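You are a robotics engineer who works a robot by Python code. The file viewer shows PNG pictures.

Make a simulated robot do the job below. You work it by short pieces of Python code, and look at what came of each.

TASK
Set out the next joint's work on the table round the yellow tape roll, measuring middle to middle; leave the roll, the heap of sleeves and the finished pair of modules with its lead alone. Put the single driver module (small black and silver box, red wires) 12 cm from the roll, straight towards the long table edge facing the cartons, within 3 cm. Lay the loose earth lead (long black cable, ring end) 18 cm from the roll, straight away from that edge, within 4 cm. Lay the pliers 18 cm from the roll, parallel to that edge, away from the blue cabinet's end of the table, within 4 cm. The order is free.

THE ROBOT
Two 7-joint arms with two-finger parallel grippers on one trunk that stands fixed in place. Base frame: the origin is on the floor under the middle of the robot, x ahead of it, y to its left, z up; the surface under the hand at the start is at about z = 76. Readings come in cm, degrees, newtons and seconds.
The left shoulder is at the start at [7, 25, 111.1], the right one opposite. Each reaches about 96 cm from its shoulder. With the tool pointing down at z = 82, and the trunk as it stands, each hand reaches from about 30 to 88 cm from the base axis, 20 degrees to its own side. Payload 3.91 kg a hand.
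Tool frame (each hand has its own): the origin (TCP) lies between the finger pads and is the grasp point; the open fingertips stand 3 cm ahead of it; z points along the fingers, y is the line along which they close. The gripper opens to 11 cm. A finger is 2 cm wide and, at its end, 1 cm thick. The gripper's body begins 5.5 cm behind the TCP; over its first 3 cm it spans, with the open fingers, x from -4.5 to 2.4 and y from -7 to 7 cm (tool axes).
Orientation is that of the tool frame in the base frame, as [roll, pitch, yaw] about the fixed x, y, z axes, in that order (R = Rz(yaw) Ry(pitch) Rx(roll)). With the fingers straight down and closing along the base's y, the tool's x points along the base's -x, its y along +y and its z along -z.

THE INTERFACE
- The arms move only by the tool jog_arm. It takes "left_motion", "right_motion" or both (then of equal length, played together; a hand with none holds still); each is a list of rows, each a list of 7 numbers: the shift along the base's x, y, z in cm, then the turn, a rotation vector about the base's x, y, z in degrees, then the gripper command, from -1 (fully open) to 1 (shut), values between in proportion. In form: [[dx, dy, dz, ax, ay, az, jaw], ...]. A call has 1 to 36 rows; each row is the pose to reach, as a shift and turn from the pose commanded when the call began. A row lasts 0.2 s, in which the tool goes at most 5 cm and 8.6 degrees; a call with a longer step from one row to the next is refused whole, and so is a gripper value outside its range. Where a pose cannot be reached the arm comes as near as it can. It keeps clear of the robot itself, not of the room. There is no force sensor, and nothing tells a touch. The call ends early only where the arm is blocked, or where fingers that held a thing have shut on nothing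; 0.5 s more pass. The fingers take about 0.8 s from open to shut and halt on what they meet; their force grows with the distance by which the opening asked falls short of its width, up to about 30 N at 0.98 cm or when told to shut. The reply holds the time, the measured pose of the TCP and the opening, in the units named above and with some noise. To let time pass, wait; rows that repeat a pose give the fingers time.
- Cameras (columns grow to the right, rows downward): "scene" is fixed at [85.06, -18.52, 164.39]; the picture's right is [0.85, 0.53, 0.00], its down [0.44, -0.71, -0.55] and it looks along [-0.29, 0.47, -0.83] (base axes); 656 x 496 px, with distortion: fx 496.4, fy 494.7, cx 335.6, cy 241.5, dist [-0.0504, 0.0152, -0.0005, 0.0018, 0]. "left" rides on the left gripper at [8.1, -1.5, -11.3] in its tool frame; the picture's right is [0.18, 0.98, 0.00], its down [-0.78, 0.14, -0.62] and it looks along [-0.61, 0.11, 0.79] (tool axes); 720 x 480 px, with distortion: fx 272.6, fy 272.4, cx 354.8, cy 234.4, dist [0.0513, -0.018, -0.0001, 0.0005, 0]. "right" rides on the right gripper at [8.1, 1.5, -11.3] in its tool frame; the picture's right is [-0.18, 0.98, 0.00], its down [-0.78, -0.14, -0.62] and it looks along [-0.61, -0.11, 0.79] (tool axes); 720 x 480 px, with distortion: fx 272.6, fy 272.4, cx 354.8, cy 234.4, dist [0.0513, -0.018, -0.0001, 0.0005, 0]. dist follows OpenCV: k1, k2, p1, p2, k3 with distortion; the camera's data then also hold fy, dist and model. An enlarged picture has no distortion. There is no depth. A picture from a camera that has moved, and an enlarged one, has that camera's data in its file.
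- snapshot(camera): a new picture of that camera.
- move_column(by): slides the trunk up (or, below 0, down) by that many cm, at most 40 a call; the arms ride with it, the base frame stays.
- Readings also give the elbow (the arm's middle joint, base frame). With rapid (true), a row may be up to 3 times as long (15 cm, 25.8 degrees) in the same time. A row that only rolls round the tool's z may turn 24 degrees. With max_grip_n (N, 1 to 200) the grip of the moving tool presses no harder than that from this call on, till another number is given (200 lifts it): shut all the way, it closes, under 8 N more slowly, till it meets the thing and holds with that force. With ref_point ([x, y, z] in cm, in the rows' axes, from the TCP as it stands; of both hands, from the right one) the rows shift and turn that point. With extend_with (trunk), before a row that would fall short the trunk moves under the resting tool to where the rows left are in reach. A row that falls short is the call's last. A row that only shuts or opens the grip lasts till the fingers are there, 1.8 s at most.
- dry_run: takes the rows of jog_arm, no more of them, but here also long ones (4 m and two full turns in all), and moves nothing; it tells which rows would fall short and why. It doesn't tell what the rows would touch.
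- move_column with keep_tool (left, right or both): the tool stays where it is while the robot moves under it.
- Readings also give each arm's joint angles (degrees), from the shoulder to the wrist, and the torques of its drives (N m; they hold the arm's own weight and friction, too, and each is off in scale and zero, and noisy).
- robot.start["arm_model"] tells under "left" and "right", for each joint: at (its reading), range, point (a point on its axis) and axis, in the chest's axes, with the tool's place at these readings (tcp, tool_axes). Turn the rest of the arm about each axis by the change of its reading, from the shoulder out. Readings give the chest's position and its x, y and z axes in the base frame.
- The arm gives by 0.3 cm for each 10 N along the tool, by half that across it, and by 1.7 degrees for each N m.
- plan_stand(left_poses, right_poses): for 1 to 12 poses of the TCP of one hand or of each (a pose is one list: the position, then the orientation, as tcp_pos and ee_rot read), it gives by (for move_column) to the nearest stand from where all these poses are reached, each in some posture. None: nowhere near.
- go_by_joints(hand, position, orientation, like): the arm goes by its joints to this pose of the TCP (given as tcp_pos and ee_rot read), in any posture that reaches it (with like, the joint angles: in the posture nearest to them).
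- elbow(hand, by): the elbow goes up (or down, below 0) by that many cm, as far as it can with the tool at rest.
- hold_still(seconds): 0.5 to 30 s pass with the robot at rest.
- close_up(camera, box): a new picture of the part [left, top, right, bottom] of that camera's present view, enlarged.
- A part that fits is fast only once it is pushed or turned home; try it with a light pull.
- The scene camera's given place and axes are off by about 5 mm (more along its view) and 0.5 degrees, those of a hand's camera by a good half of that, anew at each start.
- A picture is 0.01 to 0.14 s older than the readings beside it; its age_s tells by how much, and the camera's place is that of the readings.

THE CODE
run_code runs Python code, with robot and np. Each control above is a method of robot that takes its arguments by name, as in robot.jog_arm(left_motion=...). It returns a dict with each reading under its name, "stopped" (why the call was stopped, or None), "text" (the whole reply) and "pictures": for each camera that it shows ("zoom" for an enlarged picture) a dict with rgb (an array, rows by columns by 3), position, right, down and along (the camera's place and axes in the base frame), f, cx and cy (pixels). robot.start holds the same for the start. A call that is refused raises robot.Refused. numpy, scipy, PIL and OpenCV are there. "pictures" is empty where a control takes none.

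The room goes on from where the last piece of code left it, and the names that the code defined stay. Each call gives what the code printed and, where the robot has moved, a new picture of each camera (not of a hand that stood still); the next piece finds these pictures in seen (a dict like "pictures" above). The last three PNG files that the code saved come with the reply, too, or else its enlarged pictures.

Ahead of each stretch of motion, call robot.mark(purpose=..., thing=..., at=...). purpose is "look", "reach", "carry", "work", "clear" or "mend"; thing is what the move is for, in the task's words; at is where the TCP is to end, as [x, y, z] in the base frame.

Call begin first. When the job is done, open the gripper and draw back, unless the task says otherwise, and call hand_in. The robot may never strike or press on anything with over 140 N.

Request:
begin()

```text
The code runs in /workdir/runs/start0.
time_s: 0.0
left_tcp_pos: [35.48, 45.88, 96.31]
left_ee_rot: [-179.8, -0.1, -179.9]
left_grip_width: 10.98
left_joint angles: [-12.5, 73.3, 31.0, 131.8, 89.2, -114.0, 35.4]
left_joint torques: [7.61, 18.38, 7.98, -0.31, 0.11, 0.12, -0.04]
left_elbow: [6.77, 63.48, 100.39]
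right_tcp_pos: [57.67, 3.22, 106.93]
right_ee_rot: [-179.9, 0.0, -179.9]
right_grip_width: 10.99
right_joint angles: [96.9, 11.2, -76.7, 84.9, -84.5, 105.1, -104.8]
right_joint torques: [25.15, 0.59, 8.33, -0.71, -0.15, -0.06, 0.01]
right_elbow: [46.29, -31.02, 116.21]
trunk travel left (down, up): [-54.6, 39.4]
chest position: [0.34, 0.22, 111.05]
chest axes: [[1.0, 0.0004, -0.0032], [-0.0004, 1.0, -0.0018], [0.0032, 0.0018, 1.0]]
at 0 s; pictures: scene, right, left
```

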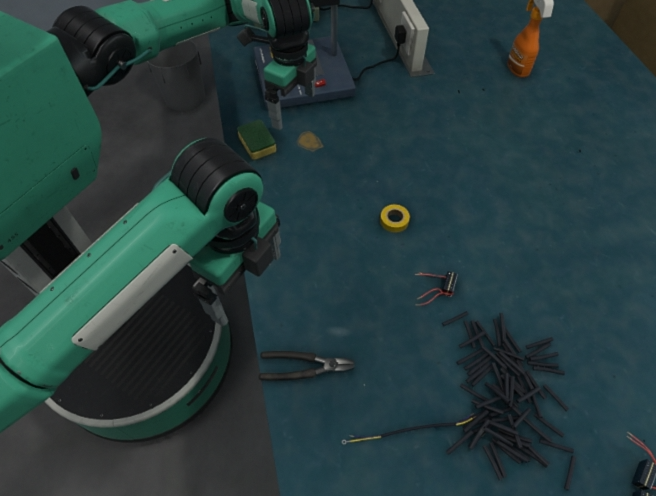

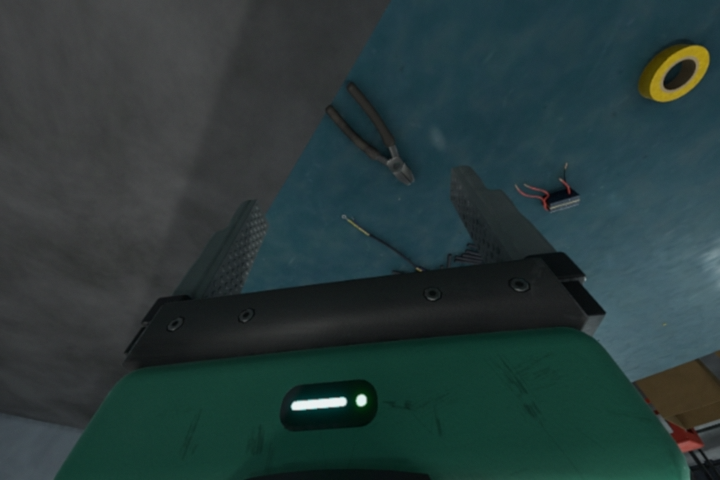

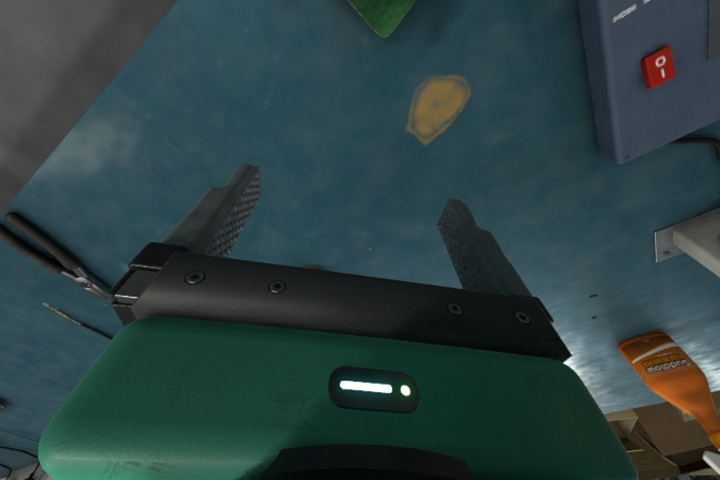

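```python
import numpy as np, cv2
from PIL import Image
print(robot.start.keys())
for k,v in robot.start['pictures'].items():
    print(k,{a:b for a,b in v.items() if a!='rgb'})
print(robot.start['arm_model'])
S=robot.start['pictures']
Image.fromarray(S['scene']['rgb']).resize((1312,992),Image.LANCZOS).save('s.png')
Image.fromarray(S['right']['rgb']).resize((1440,960),Image.LANCZOS).save('r.png')
Image.fromarray(S['left']['rgb']).resize((1440,960),Image.LANCZOS).save('l.png')
```

```text
dict_keys(['stopped', 'text', 'time_s', 'left_tcp_pos', 'left_ee_rot', 'left_grip_width', 'left_joint angles', 'left_joint torques', 'left_elbow', 'right_tcp_pos', 'right_ee_rot', 'right_grip_width', 'right_joint angles', 'right_joint torques', 'right_elbow', 'trunk travel left (down, up)', 'chest position', 'chest axes', 'pictures', 'arm_model'])
scene {'position': array([ 85.06, -18.52, 164.39]), 'right': array([0.849 , 0.5284, 0.    ]), 'down': array([ 0.4403, -0.7074, -0.553 ]), 'along': array([-0.2922,  0.4695, -0.8332]), 'f': 496.4, 'cx': 335.6, 'cy': 241.5, 'fy': 494.7, 'dist': array([-0.0504,  0.0152, -0.0005,  0.0018,  0.    ]), 'model': 'radial', 'age_s': 0.033}
right {'position': array([ 49.67,   4.9 , 118.13]), 'right': array([ 0.1774,  0.9842, -0.0034]), 'down': array([ 0.7759, -0.1378,  0.6156]), 'along': array([ 0.6054, -0.1118, -0.788 ]), 'f': 272.6, 'cx': 354.8, 'cy': 234.4, 'fy': 272.4, 'dist': array([ 0.0513, -0.018 , -0.0001,  0.0005,  0.    ]), 'model': 'radial', 'age_s': 0.041}
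left {'position': array([ 27.28,  44.39, 107.53]), 'right': array([-0.181 ,  0.9835, -0.0013]), 'down': array([0.776 , 0.1435, 0.6142]), 'along': array([ 0.6042,  0.1102, -0.7892]), 'f': 272.6, 'cx': 354.8, 'cy': 234.4, 'fy': 272.4, 'dist': array([ 0.0513, -0.018 , -0.0001,  0.0005,  0.    ]), 'model': 'radial', 'age_s': 0.037}
{'left': {'at': [-12.47, 73.32, 30.99, 131.79, 89.18, -114.01, 35.36], 'range': [[-66.0, 170.0], [-23.0, 147.0], [-147.0, 147.0], [2.0, 144.0], [-164.0, 164.0], [-115.0, 115.0], [-172.0, 172.0]], 'point': [[6.65, 17.24, 0.08], [6.65, 24.8, 0.1], [5.91, 36.3, -3.25], [6.09, 63.43, -10.45], [16.06, 58.8, -5.62], [34.76, 45.49, 4.68], [34.79, 45.5, -0.82]], 'axis': [[0.0, -1.0, -0.0018], [0.9771, 0.0004, -0.2128], [0.0611, -0.9584, 0.2787], [0.3284, -0.2444, -0.9124], [-0.7434, 0.5289, -0.4093], [-0.5779, -0.8161, -0.005], [-0.0051, -0.0025, 1.0]], 'slides': [False, False, False, False, False, False, False], 'tcp': [34.86, 45.54, -14.32], 'tool_axes': [[-1.0, -0.0009, -0.0051], [-0.0009, 1.0, 0.0025], [0.0051, 0.0025, -1.0]]}, 'right': {'at': [96.87, 11.17, -76.65, 84.85, -84.51, 105.07, -104.84], 'range': [[-66.0, 170.0], [-23.0, 147.0], [-147.0, 147.0], [2.0, 144.0], [-164.0, 164.0], [-115.0, 115.0], [-172.0, 172.0]], 'point': [[6.65, -17.64, 0.02], [6.65, -25.2, 0.01], [18.33, -27.52, 1.45], [45.91, -31.04, 5.32], [50.73, -20.55, 8.63], [56.9, 2.92, 15.27], [56.93, 2.93, 9.77]], 'axis': [[0.0, -1.0, -0.0018], [0.1227, 0.0018, -0.9924], [0.9737, -0.1938, 0.12], [-0.1638, -0.2282, 0.9597], [0.2454, 0.9329, 0.2637], [-0.9668, 0.2556, -0.0045], [0.0053, 0.0024, -1.0]], 'slides': [False, False, False, False, False, False, False], 'tcp': [57.0, 2.96, -3.73], 'tool_axes': [[-1.0, -0.0005, -0.0053], [-0.0005, 1.0, 0.0024], [0.0053, 0.0024, -1.0]]}}
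at 0 s; pictures: s.png, r.png, l.png
```

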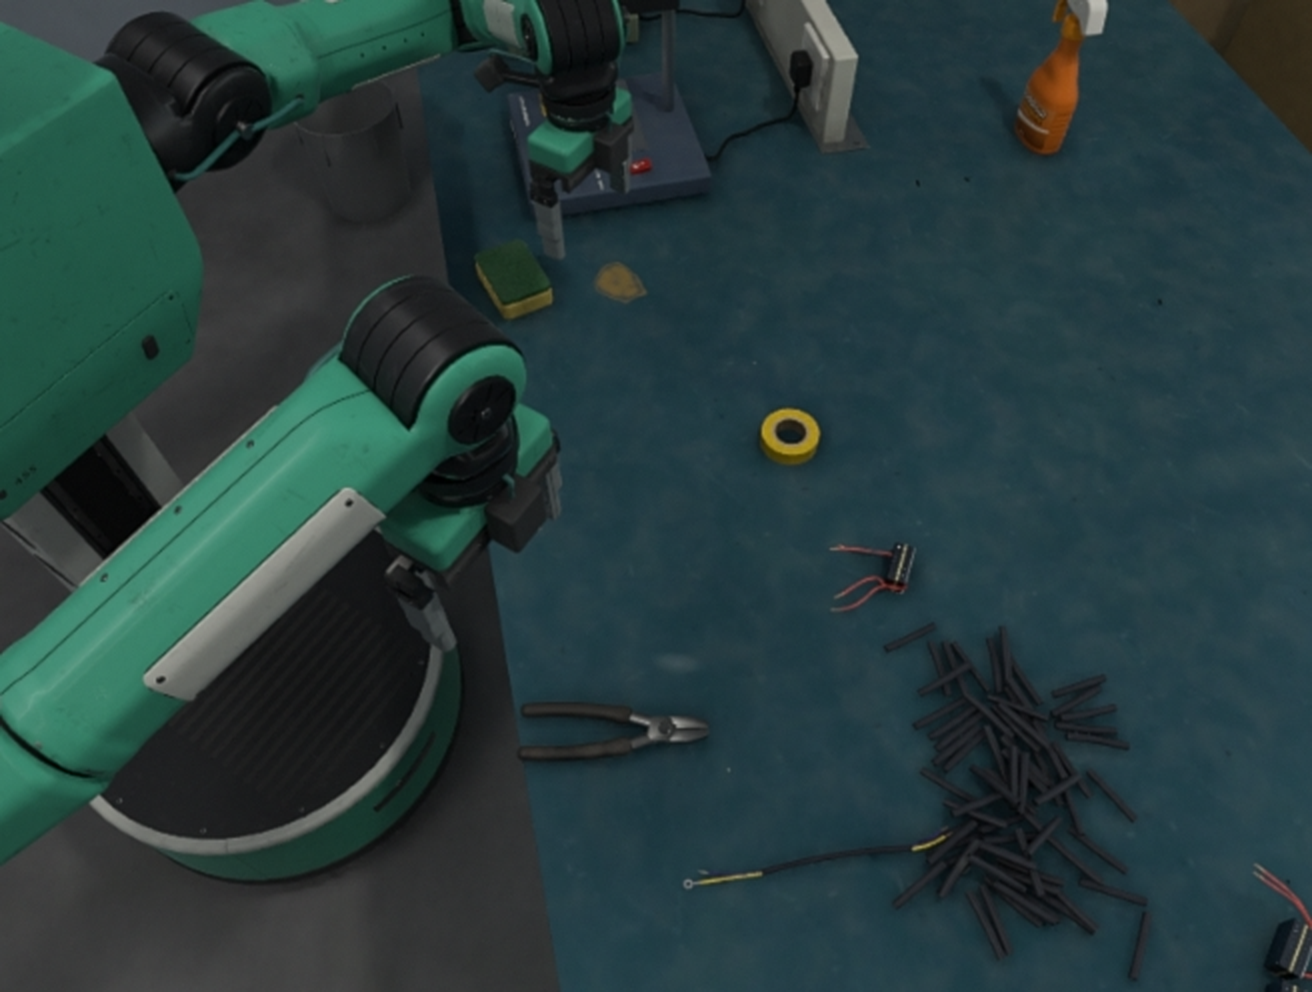

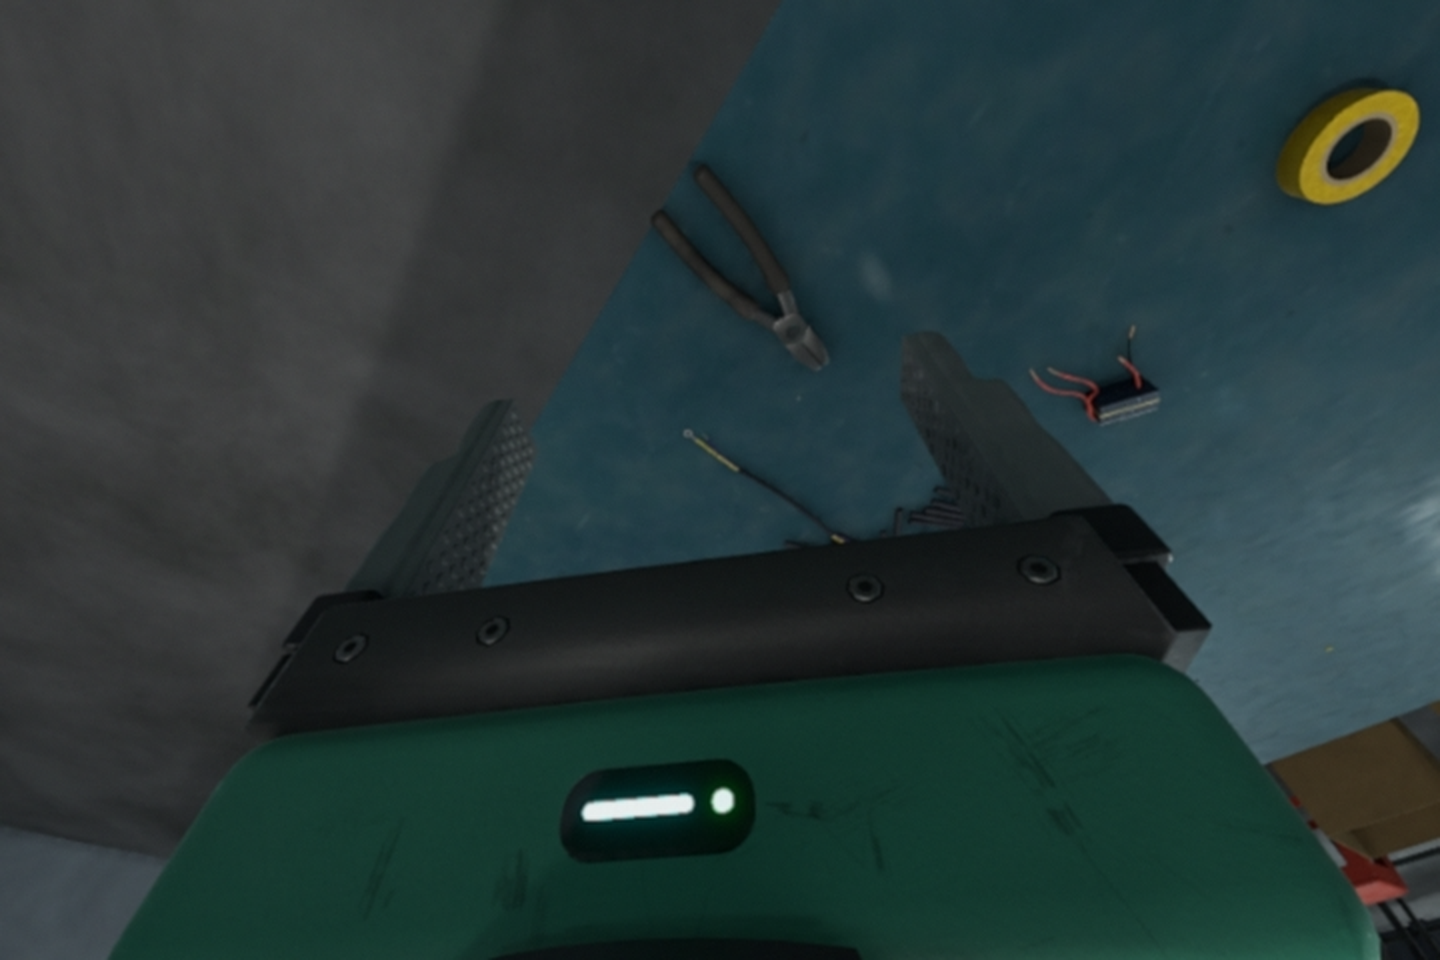

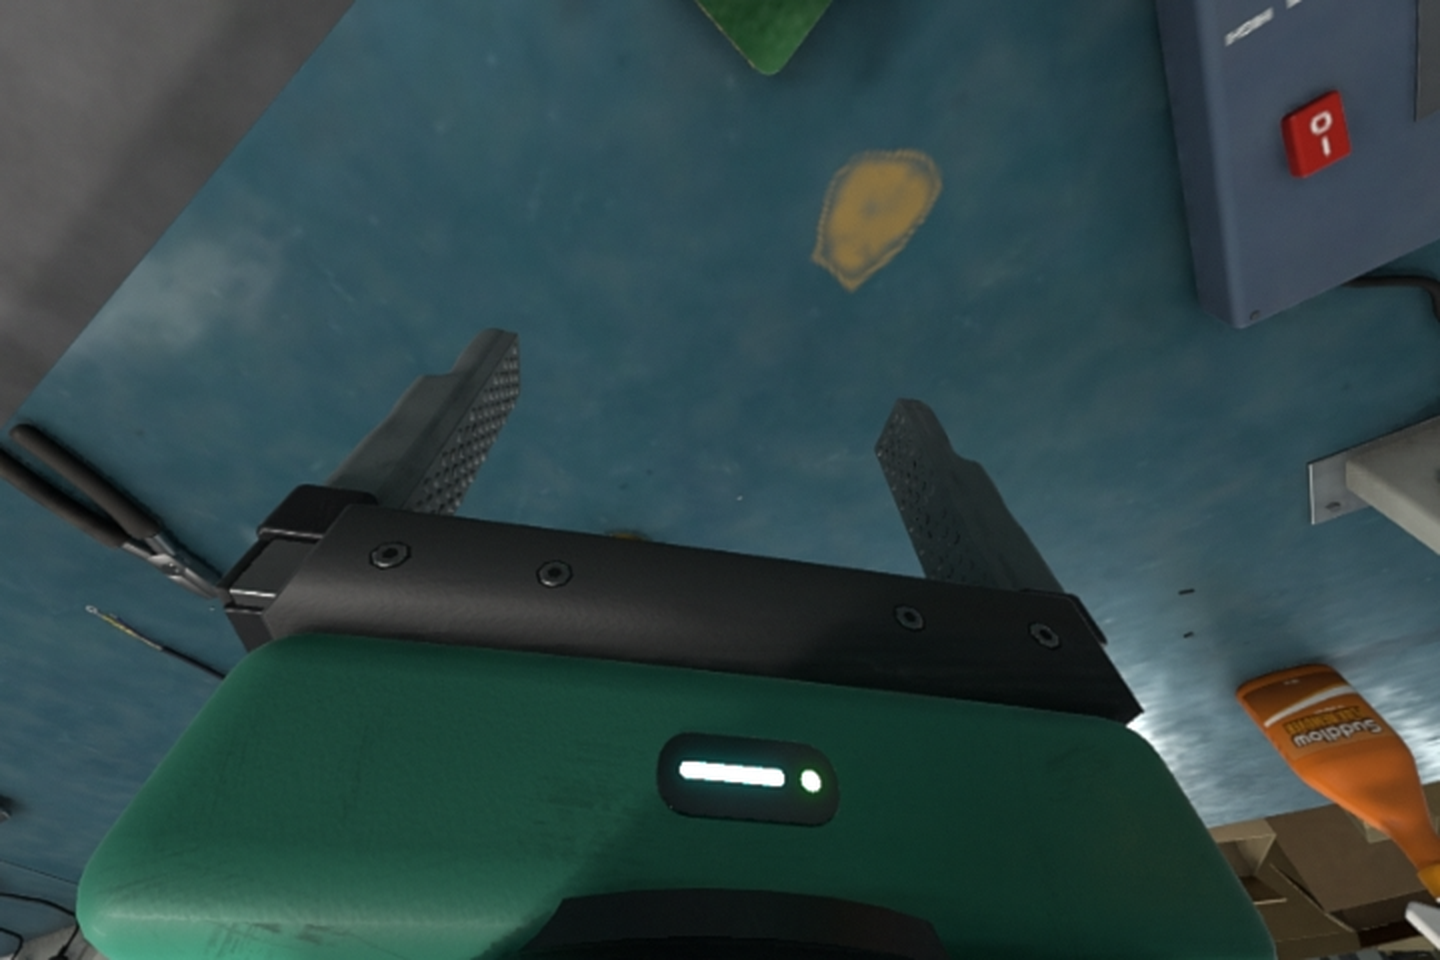

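```python
def ray(c,u,v):
    K=np.array([[c['f'],0,c['cx']],[0,c.get('fy',c['f']),c['cy']],[0,0,1]])
    d=np.array(c.get('dist',np.zeros(5)),float)
    p=cv2.undistortPointsIter(np.array([[[u,v]]],float),K,d,None,None,(3,100,1e-9))[0,0]
    r=p[0]*np.array(c['right'])+p[1]*np.array(c['down'])+np.array(c['along'])
    return np.array(c['position'],float),r/np.linalg.norm(r)
def onz(c,u,v,z=76):
    o,r=ray(c,u,v); return o+r*(z-o[2])/r[2]
def tri(*obs):
    A=np.zeros((3,3));b=np.zeros(3);L=[]
    for c,u,v in obs:
        o,r=ray(c,u,v);M=np.eye(3)-np.outer(r,r);A+=M;b+=M@o;L.append((M,o))
    p=np.linalg.solve(A,b)
    return p,[round(float(np.linalg.norm(M@(p-o))),2) for M,o in L]
def proj(c,p):
    q=np.array(p,float)-np.array(c['position'])
    q=np.array([q@np.array(c['right']),q@np.array(c['down']),q@np.array(c['along'])])
    K=np.array([[c['f'],0,c['cx']],[0,c.get('fy',c['f']),c['cy']],[0,0,1]])
    d=np.array(c.get('dist',np.zeros(5)),float)
    return cv2.projectPoints(q[None],np.zeros(3),np.zeros(3),K,d)[0][0,0]
np.set_printoptions(precision=2,suppress=True)
sc,rc,lc=S['scene'],S['right'],S['left']
for n,(u,v) in dict(e1=(419,70),e2=(494,580),e3=(560,990),f1=(1170,2),f2=(1310,158),roll=(790,432),mod=(901,565),ph1=(522,709),ph2=(519,753),pt=(709,729),ring=(688,884),lend=(950,835)).items():
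    print(n,onz(sc,u/2-.25,v/2-.25))
print('ring',tri((sc,343.75,441.75),(rc,343.75,216.5),(lc,45,304.25)))
print('ptip',tri((sc,354.3,364.3),(rc,411.5,183)))
print('roll',tri((sc,395,215.5),(rc,680,73.5)))
print('spot',tri((sc,364.2,384.8),(rc,399,198.6)))
print('spot2',tri((sc,377,181.3),(lc,370,248.5)))
for u,v in [(783,0),(540,412)]: print(onz(rc,u/2,v/2))
for u,v in [(1265,765),(1438,702)]: print(onz(rc,u/2,v/2))
for u,v in [(355,0),(5,425),(1210,828),(1438,780),(0,860),(75,885)]: print(onz(lc,u/2,v/2))
a=robot.close_up(camera='left',box=[0,380,150,480]);Image.fromarray(a['pictures']['zoom']['rgb']).save('a.png')
a=robot.close_up(camera='left',box=[570,380,720,480]);Image.fromarray(a['pictures']['zoom']['rgb']).save('b.png')
a=robot.close_up(camera='right',box=[570,340,720,480]);Image.fromarray(a['pictures']['zoom']['rgb']).save('c.png')
```

```text
e1 [-17.8   74.72  76.  ]
e2 [45.06 11.9  76.  ]
e3 [ 72.37 -15.24  76.  ]
f1 [ 72.91 153.9   76.  ]
f2 [100.93 125.18  76.  ]
roll [61.55 44.04 76.  ]
mod [79.09 35.12 76.  ]
ph1 [55.58  2.42 76.  ]
ph2 [57.86 -1.12 76.  ]
pt [71.34 10.   76.  ]
ring [76.83 -2.72 76.  ]
lend [94.11 12.76 76.  ]
ring (array([77.11, -2.47, 75.91]), [0.38, 0.4, 0.2])
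ptip (array([71.7 ,  9.81, 77.72]), [0.37, 0.37])
roll (array([62.27, 42.22, 79.03]), [0.2, 0.2])
spot (array([74.97,  7.75, 76.61]), [0.29, 0.29])
spot2 (array([53.39, 51.2 , 75.97]), [0.41, 0.41])
[48.99  9.17 76.  ]
[ 72.94 -15.02  76.  ]
[156.38  75.26  76.  ]
[140.21  91.19  76.  ]
[29.04 29.14 76.  ]
[56.36  1.74 76.  ]
[101.29 129.    76.  ]
[ 83.2  146.61  76.  ]
[148.52 -46.93  76.  ]
[158.14 -40.15  76.  ]
at 0 s; pictures: a.png, b.png, c.png
```

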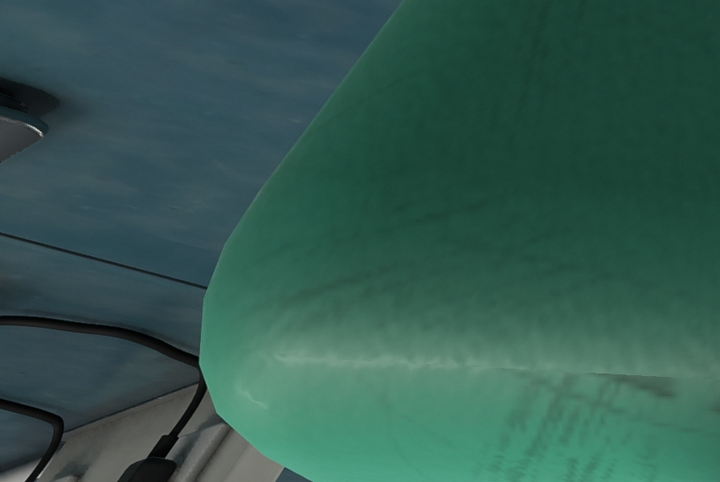

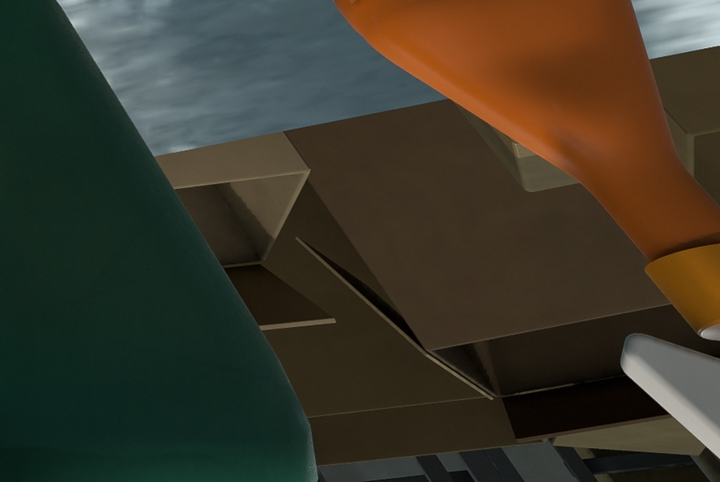

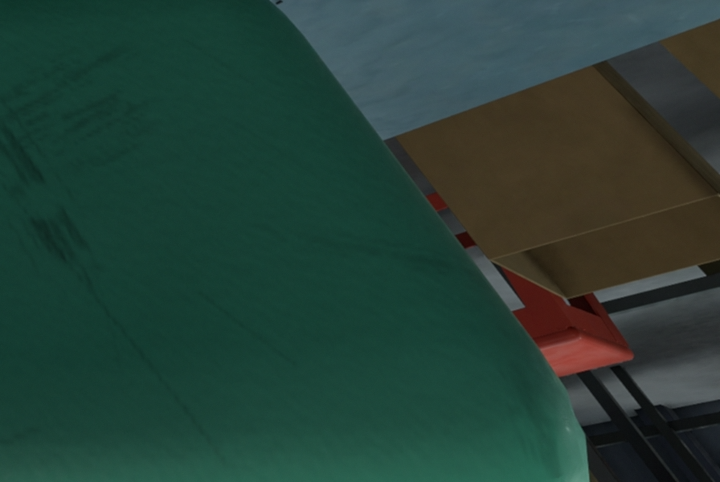

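```python
def zoom(cam,box,fn,g=1.0):
    a=robot.close_up(camera=cam,box=box)['pictures']['zoom']
    im=(255*(a['rgb']/255.)**g).astype(np.uint8)
    Image.fromarray(im).save(fn);return a
z1=zoom('left',[0,430,75,480],'a.png',.7)
z2=zoom('right',[0,390,135,480],'b.png',.7)
z3=zoom('scene',[0,0,330,150],'c.png',.7)
print(ray(lc,60,479))
```

```text
(array([ 27.28,  44.39, 107.53]), array([ 0.87, -0.47, -0.15]))
at 0 s; pictures: a.png, b.png, c.png
```

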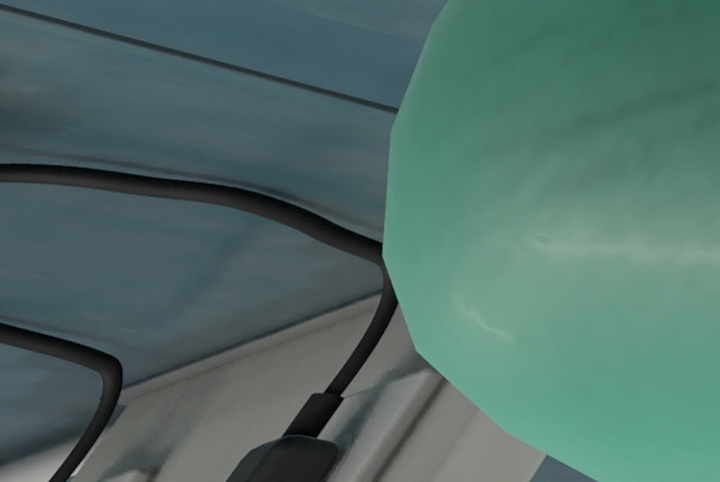

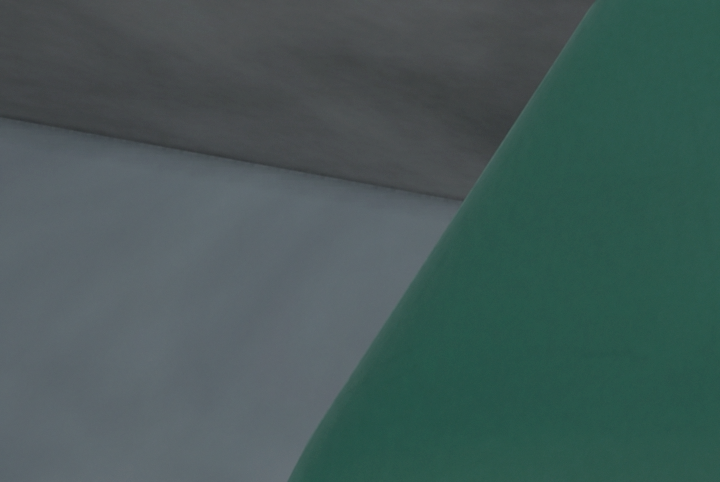

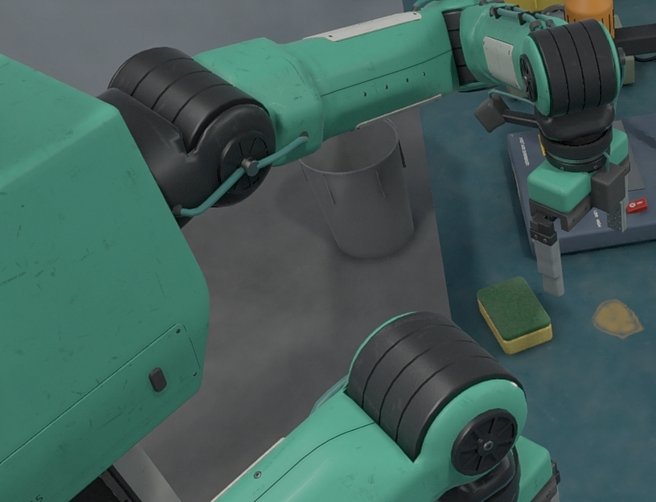

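```python
zm=zoom('scene',[370,190,490,320],'a.png',.7)
zp=zoom('scene',[250,325,370,405],'b.png',.7)
zl=zoom('scene',[330,370,520,480],'c.png',.7)
print({a:b for a,b in zl.items() if a!='rgb'},zl['rgb'].shape,zm['rgb'].shape,zp['rgb'].shape)
```

```text
{'position': array([ 85.06, -18.52, 164.39]), 'right': array([0.85, 0.53, 0.  ]), 'down': array([ 0.44, -0.71, -0.55]), 'along': array([-0.29,  0.47, -0.83]), 'f': 1687.4, 'cx': 19.9, 'cy': -382.8, 'age_s': 0.033} (502, 656, 3) (502, 656, 3) (502, 656, 3)
at 0 s; pictures: a.png, b.png, c.png
```

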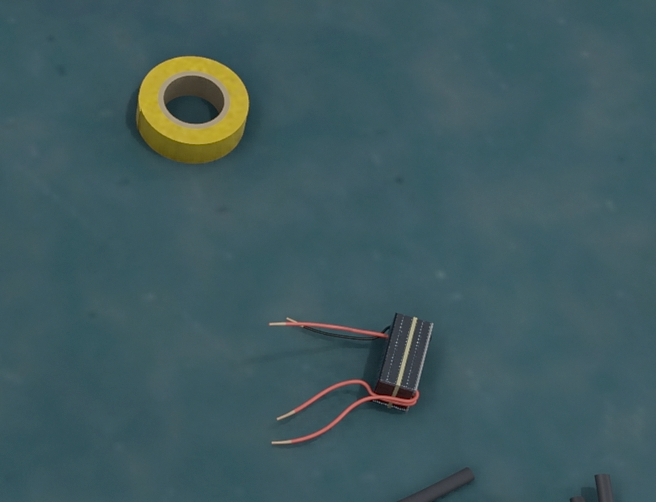

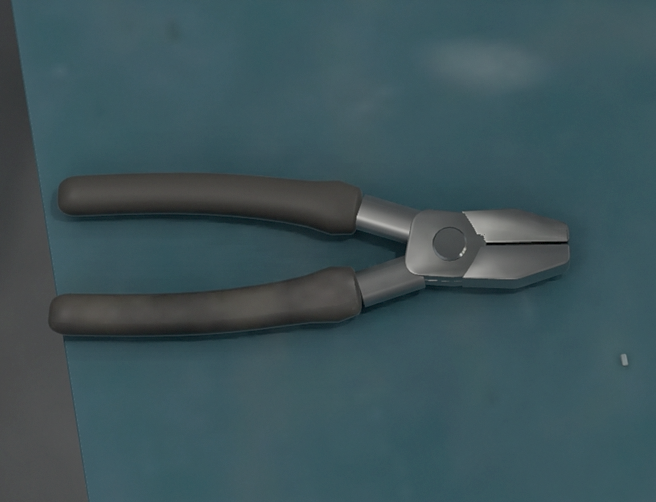

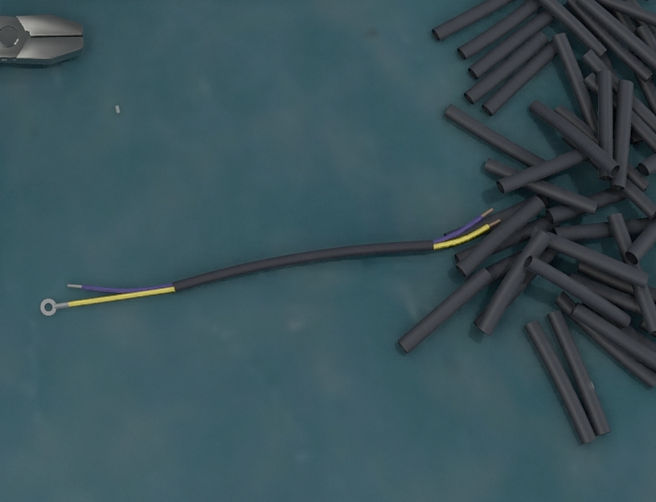

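```python
rm=zoom('right',[495,145,615,225],'a.png',.7)
rp=zoom('right',[290,75,470,195],'b.png',.7)
rl=zoom('right',[330,200,450,280],'c.png',.7)
```

```text
at 0 s; pictures: a.png, b.png, c.png
```

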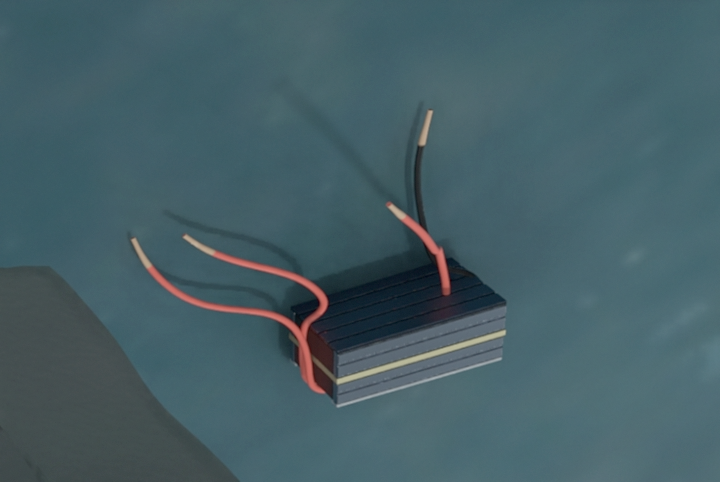

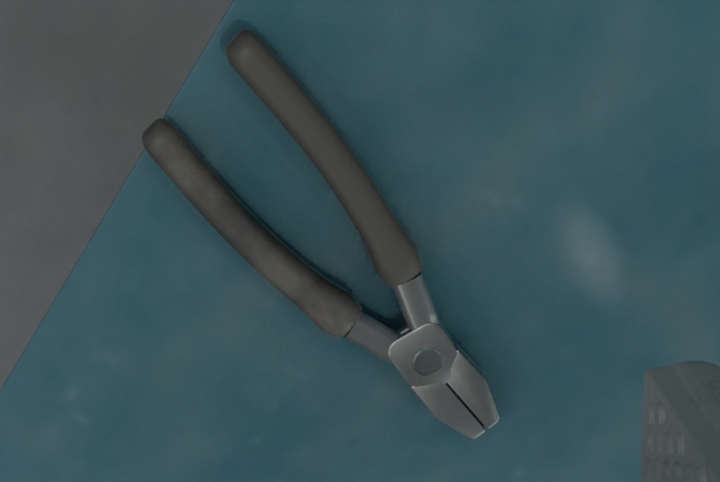

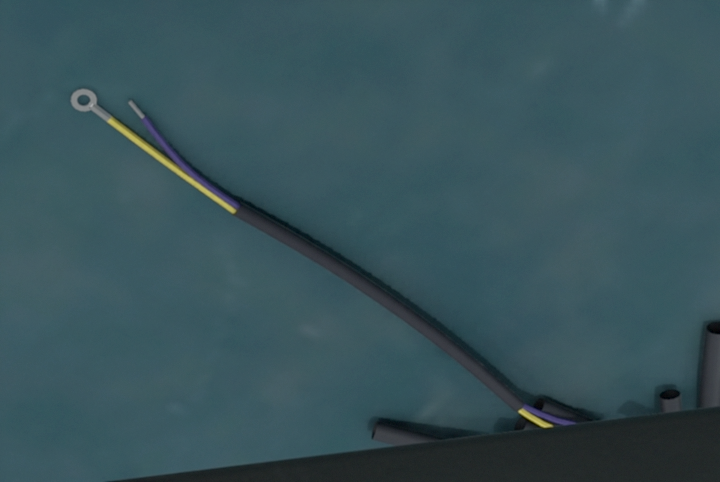

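```python
zl2=zoom('scene',[410,385,510,460],'a.png',.6)
rr=zoom('right',[600,30,720,110],'b.png',.7)
ll=zoom('left',[0,200,210,340],'c.png',.7)
```

```text
at 0 s; pictures: a.png, b.png, c.png
```

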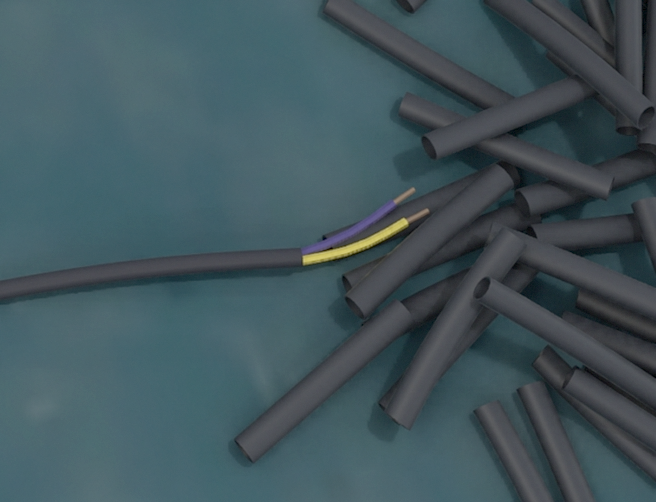

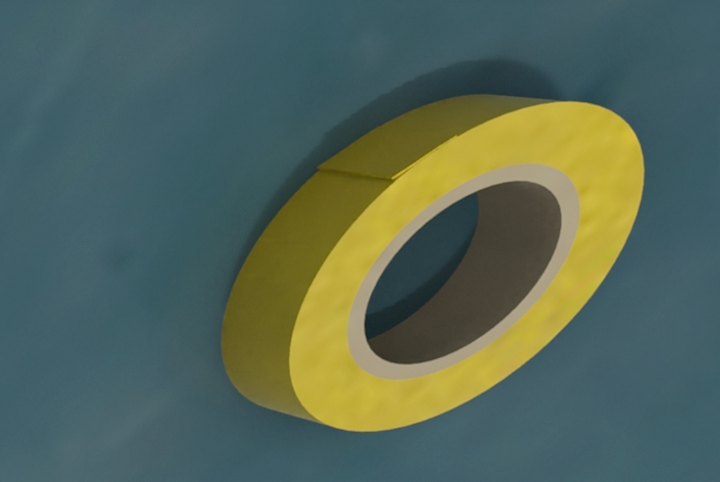

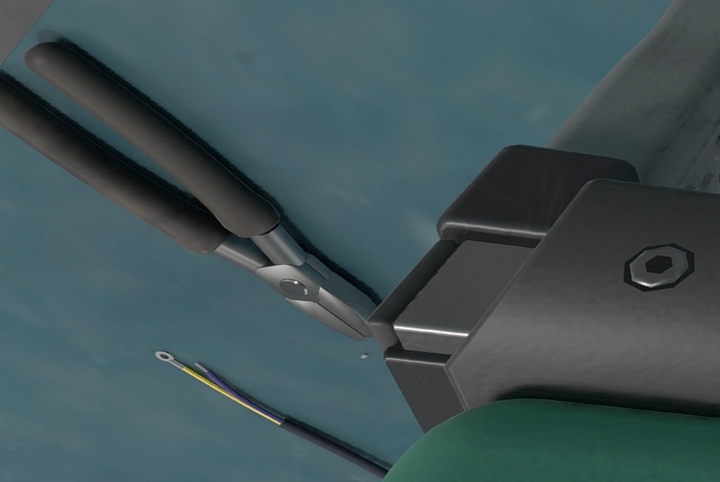

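```python
P={
'ring':[(zl,48,307),(rl,83,100),(ll,164,356)],
'sheath1':[(zl,175,287),(rl,238,208),(ll,284,423)],
'sheath2':[(zl,434,245),(rl,522,407)],
'pivot':[(zp,449,243),(rp,427,362),(ll,293,289)],
'ptip':[(zp,569,242),(rp,487,429)],
'h1':[(zp,60,195),(rp,236,36),(ll,29,52)],
'h2':[(zp,50,314),(rp,150,124)],
'speck':[(zp,624,359),(ll,364,356),(rc,399,198.6)],
'rolltop':[(zm,194,99),(rr,464,271)],
'redtip':[(zm,270,324),(rm,389,204)],
'blktip':[(zm,287,319),(rm,430,111)],
'r2':[(zm,277,419),(rm,184,236)],
'r3':[(zm,272,443),(rm,133,237)],
'c1':[(zm,396,313),(rm,506,302)],
'c2':[(zm,434,323),(rm,501,359)],
'c3':[(zm,378,381),(rm,337,352)],
'c4':[(zm,416,391),(rm,337,406)],
}
for k,v in P.items():
    print(k,*tri(*v), '| hands', tri(*v[1:]) if len(v)>2 else '')
for u,v in [(48,307),(175,287),(240,268),(305,256),(370,249),(434,245),(499,221)]: print(onz(zl,u,v,76.5))
```

```text
ring [77.18 -2.47 75.87] [0.4, 0.38, 0.21] | hands (array([77.6 , -2.51, 75.6 ]), [0.19, 0.19])
sheath1 [82.05  1.65 76.11] [0.4, 0.36, 0.21] | hands (array([82.48,  1.66, 75.87]), [0.17, 0.17])
sheath2 [91.83  9.99 77.27] [0.32, 0.32] | hands 
pivot [68.4   7.87 77.17] [0.46, 0.35, 0.2] | hands (array([68.7 ,  7.97, 77.01]), [0.13, 0.13])
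ptip [71.62  9.81 77.82] [0.33, 0.33] | hands 
h1 [56.1   2.51 76.5 ] [0.43, 0.28, 0.16] | hands (array([56.2 ,  2.72, 76.54]), [0.05, 0.05])
h2 [58.22 -1.03 76.61] [0.34, 0.34] | hands 
speck [75.13  7.93 75.9 ] [0.42, 0.2, 0.36] | hands (array([75.49,  8.  , 75.7 ]), [0.16, 0.16])
rolltop [62.34 42.22 79.04] [0.21, 0.21] | hands 
redtip [72.9  30.16 81.46] [0.26, 0.26] | hands 
blktip [72.91 33.34 77.33] [0.28, 0.28] | hands 
r2 [75.21 27.51 77.85] [0.29, 0.29] | hands 
r3 [75.52 26.61 77.02] [0.3, 0.3] | hands 
c1 [77.82 35.43 79.34] [0.26, 0.26] | hands 
c2 [79.73 35.92 79.28] [0.23, 0.23] | hands 
c3 [78.72 31.43 79.24] [0.31, 0.31] | hands 
c4 [80.59 31.9  79.22] [0.28, 0.28] | hands 
[76.92 -2.83 76.5 ]
[81.77  1.29 76.5 ]
[84.08  3.79 76.5 ]
[86.57  6.01 76.5 ]
[89.18  8.03 76.5 ]
[91.82  9.9  76.5 ]
[94.13 12.71 76.5 ]
at 0 s; pictures: none, as the robot has not moved
```

```python
n=np.array([1,1,0])/2**.5;t=np.array([1,-1,0])/2**.5
def nt(p): return np.array([p@n,p@t,p[2]])
for u,v in [(0,118),(463,202)]: print('floor line right',nt(onz(z2,u,v,0)))
for u,v in [(100,85),(150,30),(195,0)]: print('floor line scene',nt(onz(z3,u,v,0)))
for u,v in [(0,8),(398,111),(125,392),(380,295),(0,470),(70,440),(560,470)]: print('table left cam',nt(onz(z1,u,v,76)))
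for c in (lc,rc):
  for u,v in [(0,479),(60,479),(660,479),(719,479),(719,240),(0,240),(0,0),(719,0)]:
    r=ray(c,u,v)[1];print((u,v),round(np.degrees(np.arctan2(r[1],r[0]))),round(np.degrees(np.arcsin(r[2]))),end='; ')
  print()
for nme,(u,v) in dict(sponge=(258,143),stain=(310,141),base1=(355,96),base2=(280,108),trunk=(420,73),bottle=(520,72),sleeve=(466,313),sleeve2=(443,324)).items(): print(nme,onz(sc,u,v))
z4=zoom('scene',[220,0,460,130],'a.png',.7)
z5=zoom('scene',[0,0,120,80],'b.png',.7)
z6=zoom('right',[660,420,720,480],'c.png',.6)
```

```text
floor line right [-86.6  525.96   0.  ]
floor line right [ -2.84 525.94   0.  ]
floor line scene [ -56.47 -217.85    0.  ]
floor line scene [ -44.04 -244.98    0.  ]
floor line scene [ -31.09 -259.84   -0.  ]
table left cam [ 70.96 138.31  76.  ]
table left cam [ 83.56 138.98  76.  ]
table left cam [ 93.5  195.29  76.  ]
table left cam [ 93.51 166.94  76.  ]
table left cam [ 95.82 218.67  76.  ]
table left cam [ 95.51 208.34  76.  ]
table left cam [112.12 194.67  76.  ]
(0, 479) -34 -8; (60, 479) -28 -9; (660, 479) 50 -9; (719, 479) 55 -8; (719, 240) 74 -29; (0, 240) -53 -29; (0, 0) -82 -46; (719, 0) 103 -45; 
(0, 479) -55 -7; (60, 479) -49 -8; (660, 479) 30 -9; (719, 479) 35 -8; (719, 240) 54 -29; (0, 240) -74 -29; (0, 0) -102 -45; (719, 0) 82 -45; 
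sponge [22.26 46.04 76.  ]
stain [32.83 53.38 76.  ]
base1 [33.73 73.7  76.  ]
base2 [19.46 59.31 76.  ]
trunk [44.14 91.62 76.  ]
bottle [ 67.67 107.14  76.  ]
sleeve [84.61 30.45 76.  ]
sleeve2 [81.78 25.95 76.  ]
at 0 s; pictures: a.png, b.png, c.png
```

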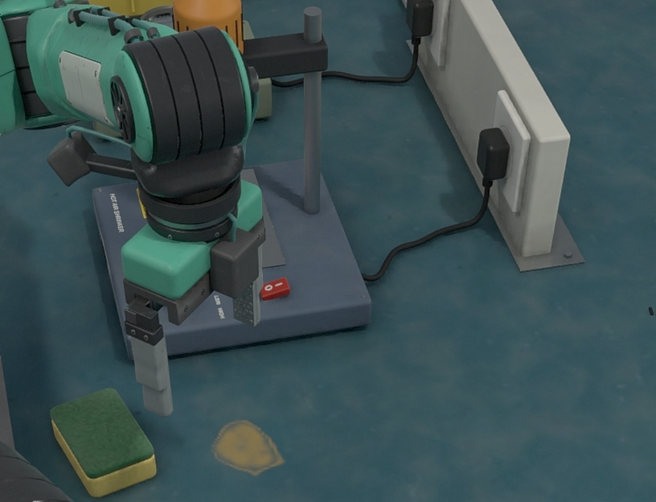

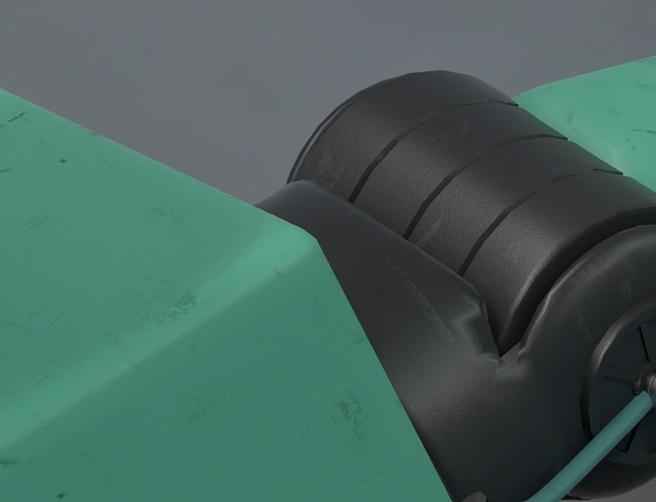

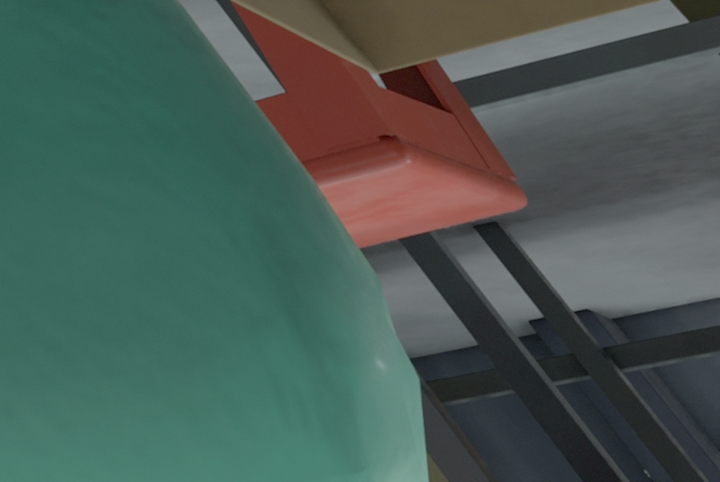

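```python
from scipy.spatial.transform import Rotation as Rot, Slerp
from scipy.interpolate import PchipInterpolator
R0=Rot.from_matrix(np.diag([-1.,1,-1]))
def ori(yaw,tilt=0): return Rot.from_euler('z',yaw,degrees=True)*Rot.from_euler('y',-tilt,degrees=True)*R0
def jaw(w): return float(np.clip(1-2*w/11,-1,1))
cmd={h:[np.array(robot.start[h+'_tcp_pos'],float),Rot.from_euler('xyz',robot.start[h+'_ee_rot'],degrees=True),11.] for h in('left','right')}
last=robot.start
def rows(h,wps,v=4.0,w=7.5):
    p0,r0,g0=cmd[h]
    X=[np.r_[0,0,0,0,0,0,jaw(g0)]]
    for p,r,g in wps: X.append(np.r_[np.array(p)-p0,(r*r0.inv()).as_rotvec(degrees=True),jaw(g)])
    X=np.array(X)
    cost=lambda D:np.maximum(np.linalg.norm(D[:,:3],axis=1)/v,np.linalg.norm(D[:,3:6],axis=1)/w)+1e-6
    s=np.r_[0,np.cumsum(cost(np.diff(X,axis=0)))]
    Y=PchipInterpolator(s,X)(np.linspace(0,s[-1],600))
    s=np.r_[0,np.cumsum(cost(np.diff(Y,axis=0)))]
    N=max(2,int(np.ceil(s[-1]+1.7)))
    k=np.arange(N);sp=np.minimum(1,np.minimum((k+1)/2.6,(N-k)/2.6));q=np.cumsum(sp)/sp.sum()*s[-1]
    out=np.array([np.interp(q,s,Y[:,i]) for i in range(7)]).T
    out[:,6]=np.clip(out[:,6],-1,1)
    return out.tolist()
def show(r,hs):
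    print('t',r['time_s'],'stopped',r['stopped'],'chest',r['chest position'])
    for h in hs: print(h,r[h+'_tcp_pos'],r[h+'_ee_rot'],r[h+'_grip_width'],'cmd',cmd[h][0],'\n  q',r[h+'_joint angles'],'tq',r[h+'_joint torques'],'elbow',r[h+'_elbow'])
def go(h,wps,v=4.0,w=7.5,**kw):
    global last
    last=robot.jog_arm(**{h+'_motion':rows(h,wps,v,w)},**kw)
    cmd[h]=[np.array(wps[-1][0],float),wps[-1][1],wps[-1][2]]
    show(last,[h])
    if last['stopped']: print(last['text'])
    return last
def dry(h,wps,v=4.0,w=7.5):
    r=rows(h,wps,v,w);print(len(r),robot.dry_run(**{h+'_motion':r})['text'])
look=([72,1,107],ori(0,45),4)
for tl in (25,30,35):
    dry('right',[look,([80,1,88],ori(41,tl),4),([84.4,4,79.2],ori(41,tl),4)])
dry('right',[look,([84.4,4,79.2],ori(41,32),4),([82,3,90],ori(41,32),4),([50,30,88],ori(41,32),4),([48.5,29,79.2],ori(41,32),4)],v=8,w=15)
dry('right',[look,([84.4,4,79.2],ori(41,32),4),([82,3,90],ori(41,32),4),([50,30,88],ori(135,32),4),([50.5,29,79.2],ori(135,32),4)],v=8,w=15)
dry('left',[([77,34,90],ori(13,0),7),([79.3,34,79.5],ori(13,0),7),([79.3,34,86],ori(13,0),7),([71,51.5,86],ori(13,0),7),([71,51.5,79.5],ori(13,0),7)],v=8,w=15)
```

```text
18 right hand would fall short: row 15, 16, 17, 18 (row 15: joint 7 at its end (1 is at the shoulder); short by 2.8 cm and 1.0 degrees; another posture of the arm reaches the last pose; with extend_with the robot looks for a place from which the rows are in reach)
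18 right hand would fall short: row 15, 16, 17, 18 (row 15: joint 7 at its end (1 is at the shoulder); short by 0.9 cm and 0.0 degrees; another posture of the arm reaches the last pose; with extend_with the robot looks for a place from which the rows are in reach)
18 right hand would fall short: row 16, 17, 18 (row 16: joint 7 at its end (1 is at the shoulder); short by 2.7 cm and 0.0 degrees; another posture of the arm reaches the last pose; with extend_with the robot looks for a place from which the rows are in reach)
17 right hand would fall short: row 8, 9 (row 8: joint 7 at its end (1 is at the shoulder); short by 2.3 cm and 4.0 degrees; another posture of the arm reaches the last pose; with extend_with the robot looks for a place from which the rows are in reach)
18 right hand would fall short: row 8, 9, 10, 11, 12, 13, 14, 15, 16, 17, 18 (row 8: joint 7 at its end (1 is at the shoulder); short by 3.0 cm and 5.0 degrees; another posture of the arm reaches the last pose; with extend_with the robot looks for a place from which the rows are in reach)
13 left hand would fall short: row 6, 7, 8, 9, 10, 11, 12, 13 (row 6: joint 1, 2 at its end (1 is at the shoulder); short by 0.9 cm and 0.0 degrees; another posture of the arm reaches the last pose; with extend_with the robot looks for a place from which the rows are in reach)
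at 0 s; pictures: scene
```

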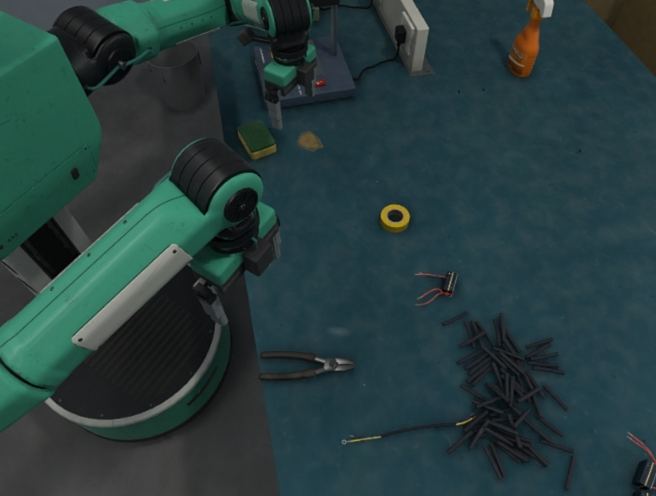

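```python
from scipy.optimize import least_squares
AM=robot.start['arm_model']
def fk(h,q,rd=None):
    rd=rd or last;m=AM[h];Rm=np.eye(3);T=np.zeros(3);pts=[]
    for i in range(7):
        p=np.array(m['point'][i]);a=np.array(m['axis'][i]);a=a/np.linalg.norm(a)
        pts.append(Rm@p+T)
        Ri=Rot.from_rotvec(a*np.radians(q[i]-m['at'][i])).as_matrix()
        T=T+Rm@(p-Ri@p);Rm=Rm@Ri
    C=np.array(rd['chest axes']).T;c=np.array(rd['chest position'])
    return C@(Rm@np.array(m['tcp'])+T)+c,Rot.from_matrix(C@Rm@np.array(m['tool_axes']).T),np.array(pts)@C.T+c
def ik(h,p,r,q0,wq=0.01):
    lo,hi=np.array(AM[h]['range']).T
    def f(q):
        a,b,_=fk(h,q);return np.r_[a-p,(b*r.inv()).as_rotvec(degrees=True)*.3,wq*(q-q0)]
    s=least_squares(f,np.clip(q0,lo+1,hi-1),bounds=(lo,hi));return s.x,np.linalg.norm(s.fun[:6])
for h in('left','right'): print(fk(h,last[h+'_joint angles'])[0])
look=([68,-6,108],ori(-30,45),4)
for tl in (20,25,30,35):
    dry('right',[look,([76,-2,98],ori(-90,0),4),([82,2,88],ori(-139,-tl),4),([84.4,4,79.2],ori(-139,-tl),4)])
for y2 in (-139,-110,-90,-70,-45):
    p0=cmd['right']
    L=[look,([76,-2,98],ori(-90,0),4),([84.4,4,79.2],ori(-139,-30),4),([82,3,90],ori(-139,-30),4),([50,30,88],ori(y2,-30),4),([50,29,79.2],ori(y2,-30),4)]
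    print(y2,robot.dry_run(right_motion=[list(np.r_[np.array(p)-p0[0],(r*p0[1].inv()).as_rotvec(degrees=True),jaw(g)]) for p,r,g in L])['text'])
```

```text
[35.12 45.74 96.52]
[ 57.31   3.16 107.13]
30 right hand would fall short: row 30 (row 30: joint 4 at its end (1 is at the shoulder); short by 1.0 cm and 0.0 degrees; the last pose is in reach with the trunk moved by -5.0 cm; with extend_with the robot looks for a place from which the rows are in reach)
30 every row is in reach
31 every row is in reach
31 every row is in reach
-139 every row is in reach
-110 every row is in reach
-90 every row is in reach
-70 every row is in reach
-45 every row is in reach
at 0 s; pictures: scene
```

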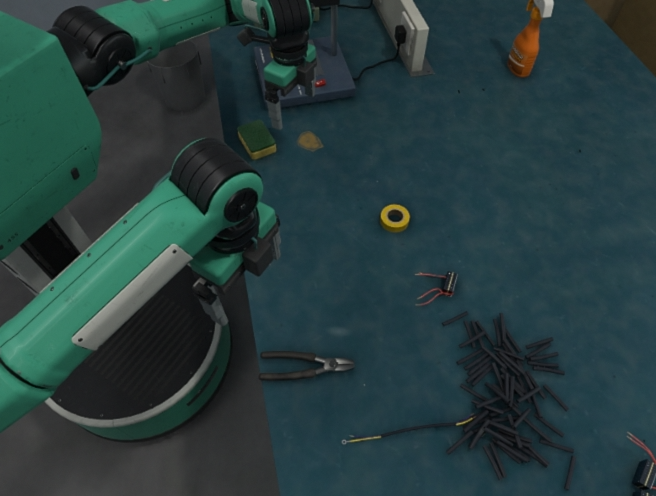

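```python
def camat(h,p,r):
    s=1 if h=='right' else -1
    c=dict(S[h]);c.pop('rgb')
    c['position']=np.array(p)+r.apply([8.1,1.5*s,-11.3]);c['right']=r.apply([-.18*s,.98,0]);c['down']=r.apply([-.78,-.14*s,-.62]);c['along']=r.apply([-.61,-.11*s,.79]);return c
poly=np.array([(55,480),(120,380),(160,298),(265,285),(310,185),(410,175),(440,265),(565,253),(605,315),(690,480)],np.int32)
for yaw,az,tl in [(-30,-30,45),(-50,-30,42),(-60,-30,40),(-70,-25,35),(-45,-35,45)]:
    r=Rot.from_rotvec(np.radians(tl)*np.array([np.sin(np.radians(az)),-np.cos(np.radians(az)),0]))*ori(yaw)
    c=camat('right',[70,-4,107],r)
    print(yaw,az,tl,np.degrees((r*R0.inv()).magnitude()+(ori(-139,-25)*r.inv()).magnitude()))
    for el in (5,0,-5,-10,-15):
        s=''
        for a in range(10,-91,-2):
            d=np.array([np.cos(np.radians(a)),np.sin(np.radians(a)),np.tan(np.radians(el))])
            u,v=proj(c,c['position']+100*d)
            s+='.' if not(0<u<720 and 0<v<480) or d@c['along']<.5 else '#' if cv2.pointPolygonTest(poly,(u,v),False)>0 else ('|' if a in(-46,-24) else 'o')
        print(s,el)
```

```text
-30 -30 45 176.83964445368207
ooooo######################################ooooooo. 5
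oooooooooooooooo#################ooooooooooooooooo. 0
oooooooooooooooo################oooooooooooooooooo. -5
oooooooooooooooo##############oooooooooooooooooooo. -10
ooooooooooooooooo############ooooooooooooooooooooo. -15
-50 -30 42 168.2665054497732
.....oooooooo###################################### 5
....ooooooooooooo|ooo############################## 0
...oooooooooooooo|ooooo############################ -5
..ooooooooooooooo|oooo##################oo#######oo -10
.oooooooooooooooo|oooo################ooooooooooooo -15
-60 -30 40 165.0659324182363
.........oooooooo################################## 5
.......oooooooooo|ooo############################## 0
......ooooooooooo|oooooooo######################### -5
....ooooooooooooo|oooooooo######################### -10
...oooooooooooooo|ooooooo########################## -15
-70 -25 35 159.11499123820624
.............oooo|ooo#############################. 5
...........oooooo|ooo############################## 0
.........oooooooo|oooooo########################### -5
.......oooooooooo|oooooooooo####################### -10
.....oooooooooooo|oooooooooo|###################### -15
-45 -35 45 173.29374400487637
....oooooooo######################################o 5
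...oooooooooooooo|oooo###########################oo 0
..ooooooooooooooo|oooo#################oooooooooooo -5
..ooooooooooooooo|oooo###############oooooooooooooo -10
.oooooooooooooooo|oooo#############oooooooooooooooo -15
at 0 s; pictures: none, as the robot has not moved
```

```python
robot.mark(purpose='look',thing="blue cabinet's end of the table",at=[70,-3,109])
r=go('right',[([70,-3,109],ori(-30,45),11)])
```

```text
t 3.0 stopped None chest [0.34, 0.21, 111.02]
right [69.86, -3.11, 109.03] [180.0, 45.1, 150.0] 10.99 cmd [ 70.  -3. 109.] 
  q [107.4, 11.9, -95.9, 85.3, -117.3, 98.0, -80.5] tq [25.3, 1.99, 8.53, -2.45, -0.72, 0.19, 0.0] elbow [44.85, -31.35, 122.55]
at 3 s; pictures: scene, right
```

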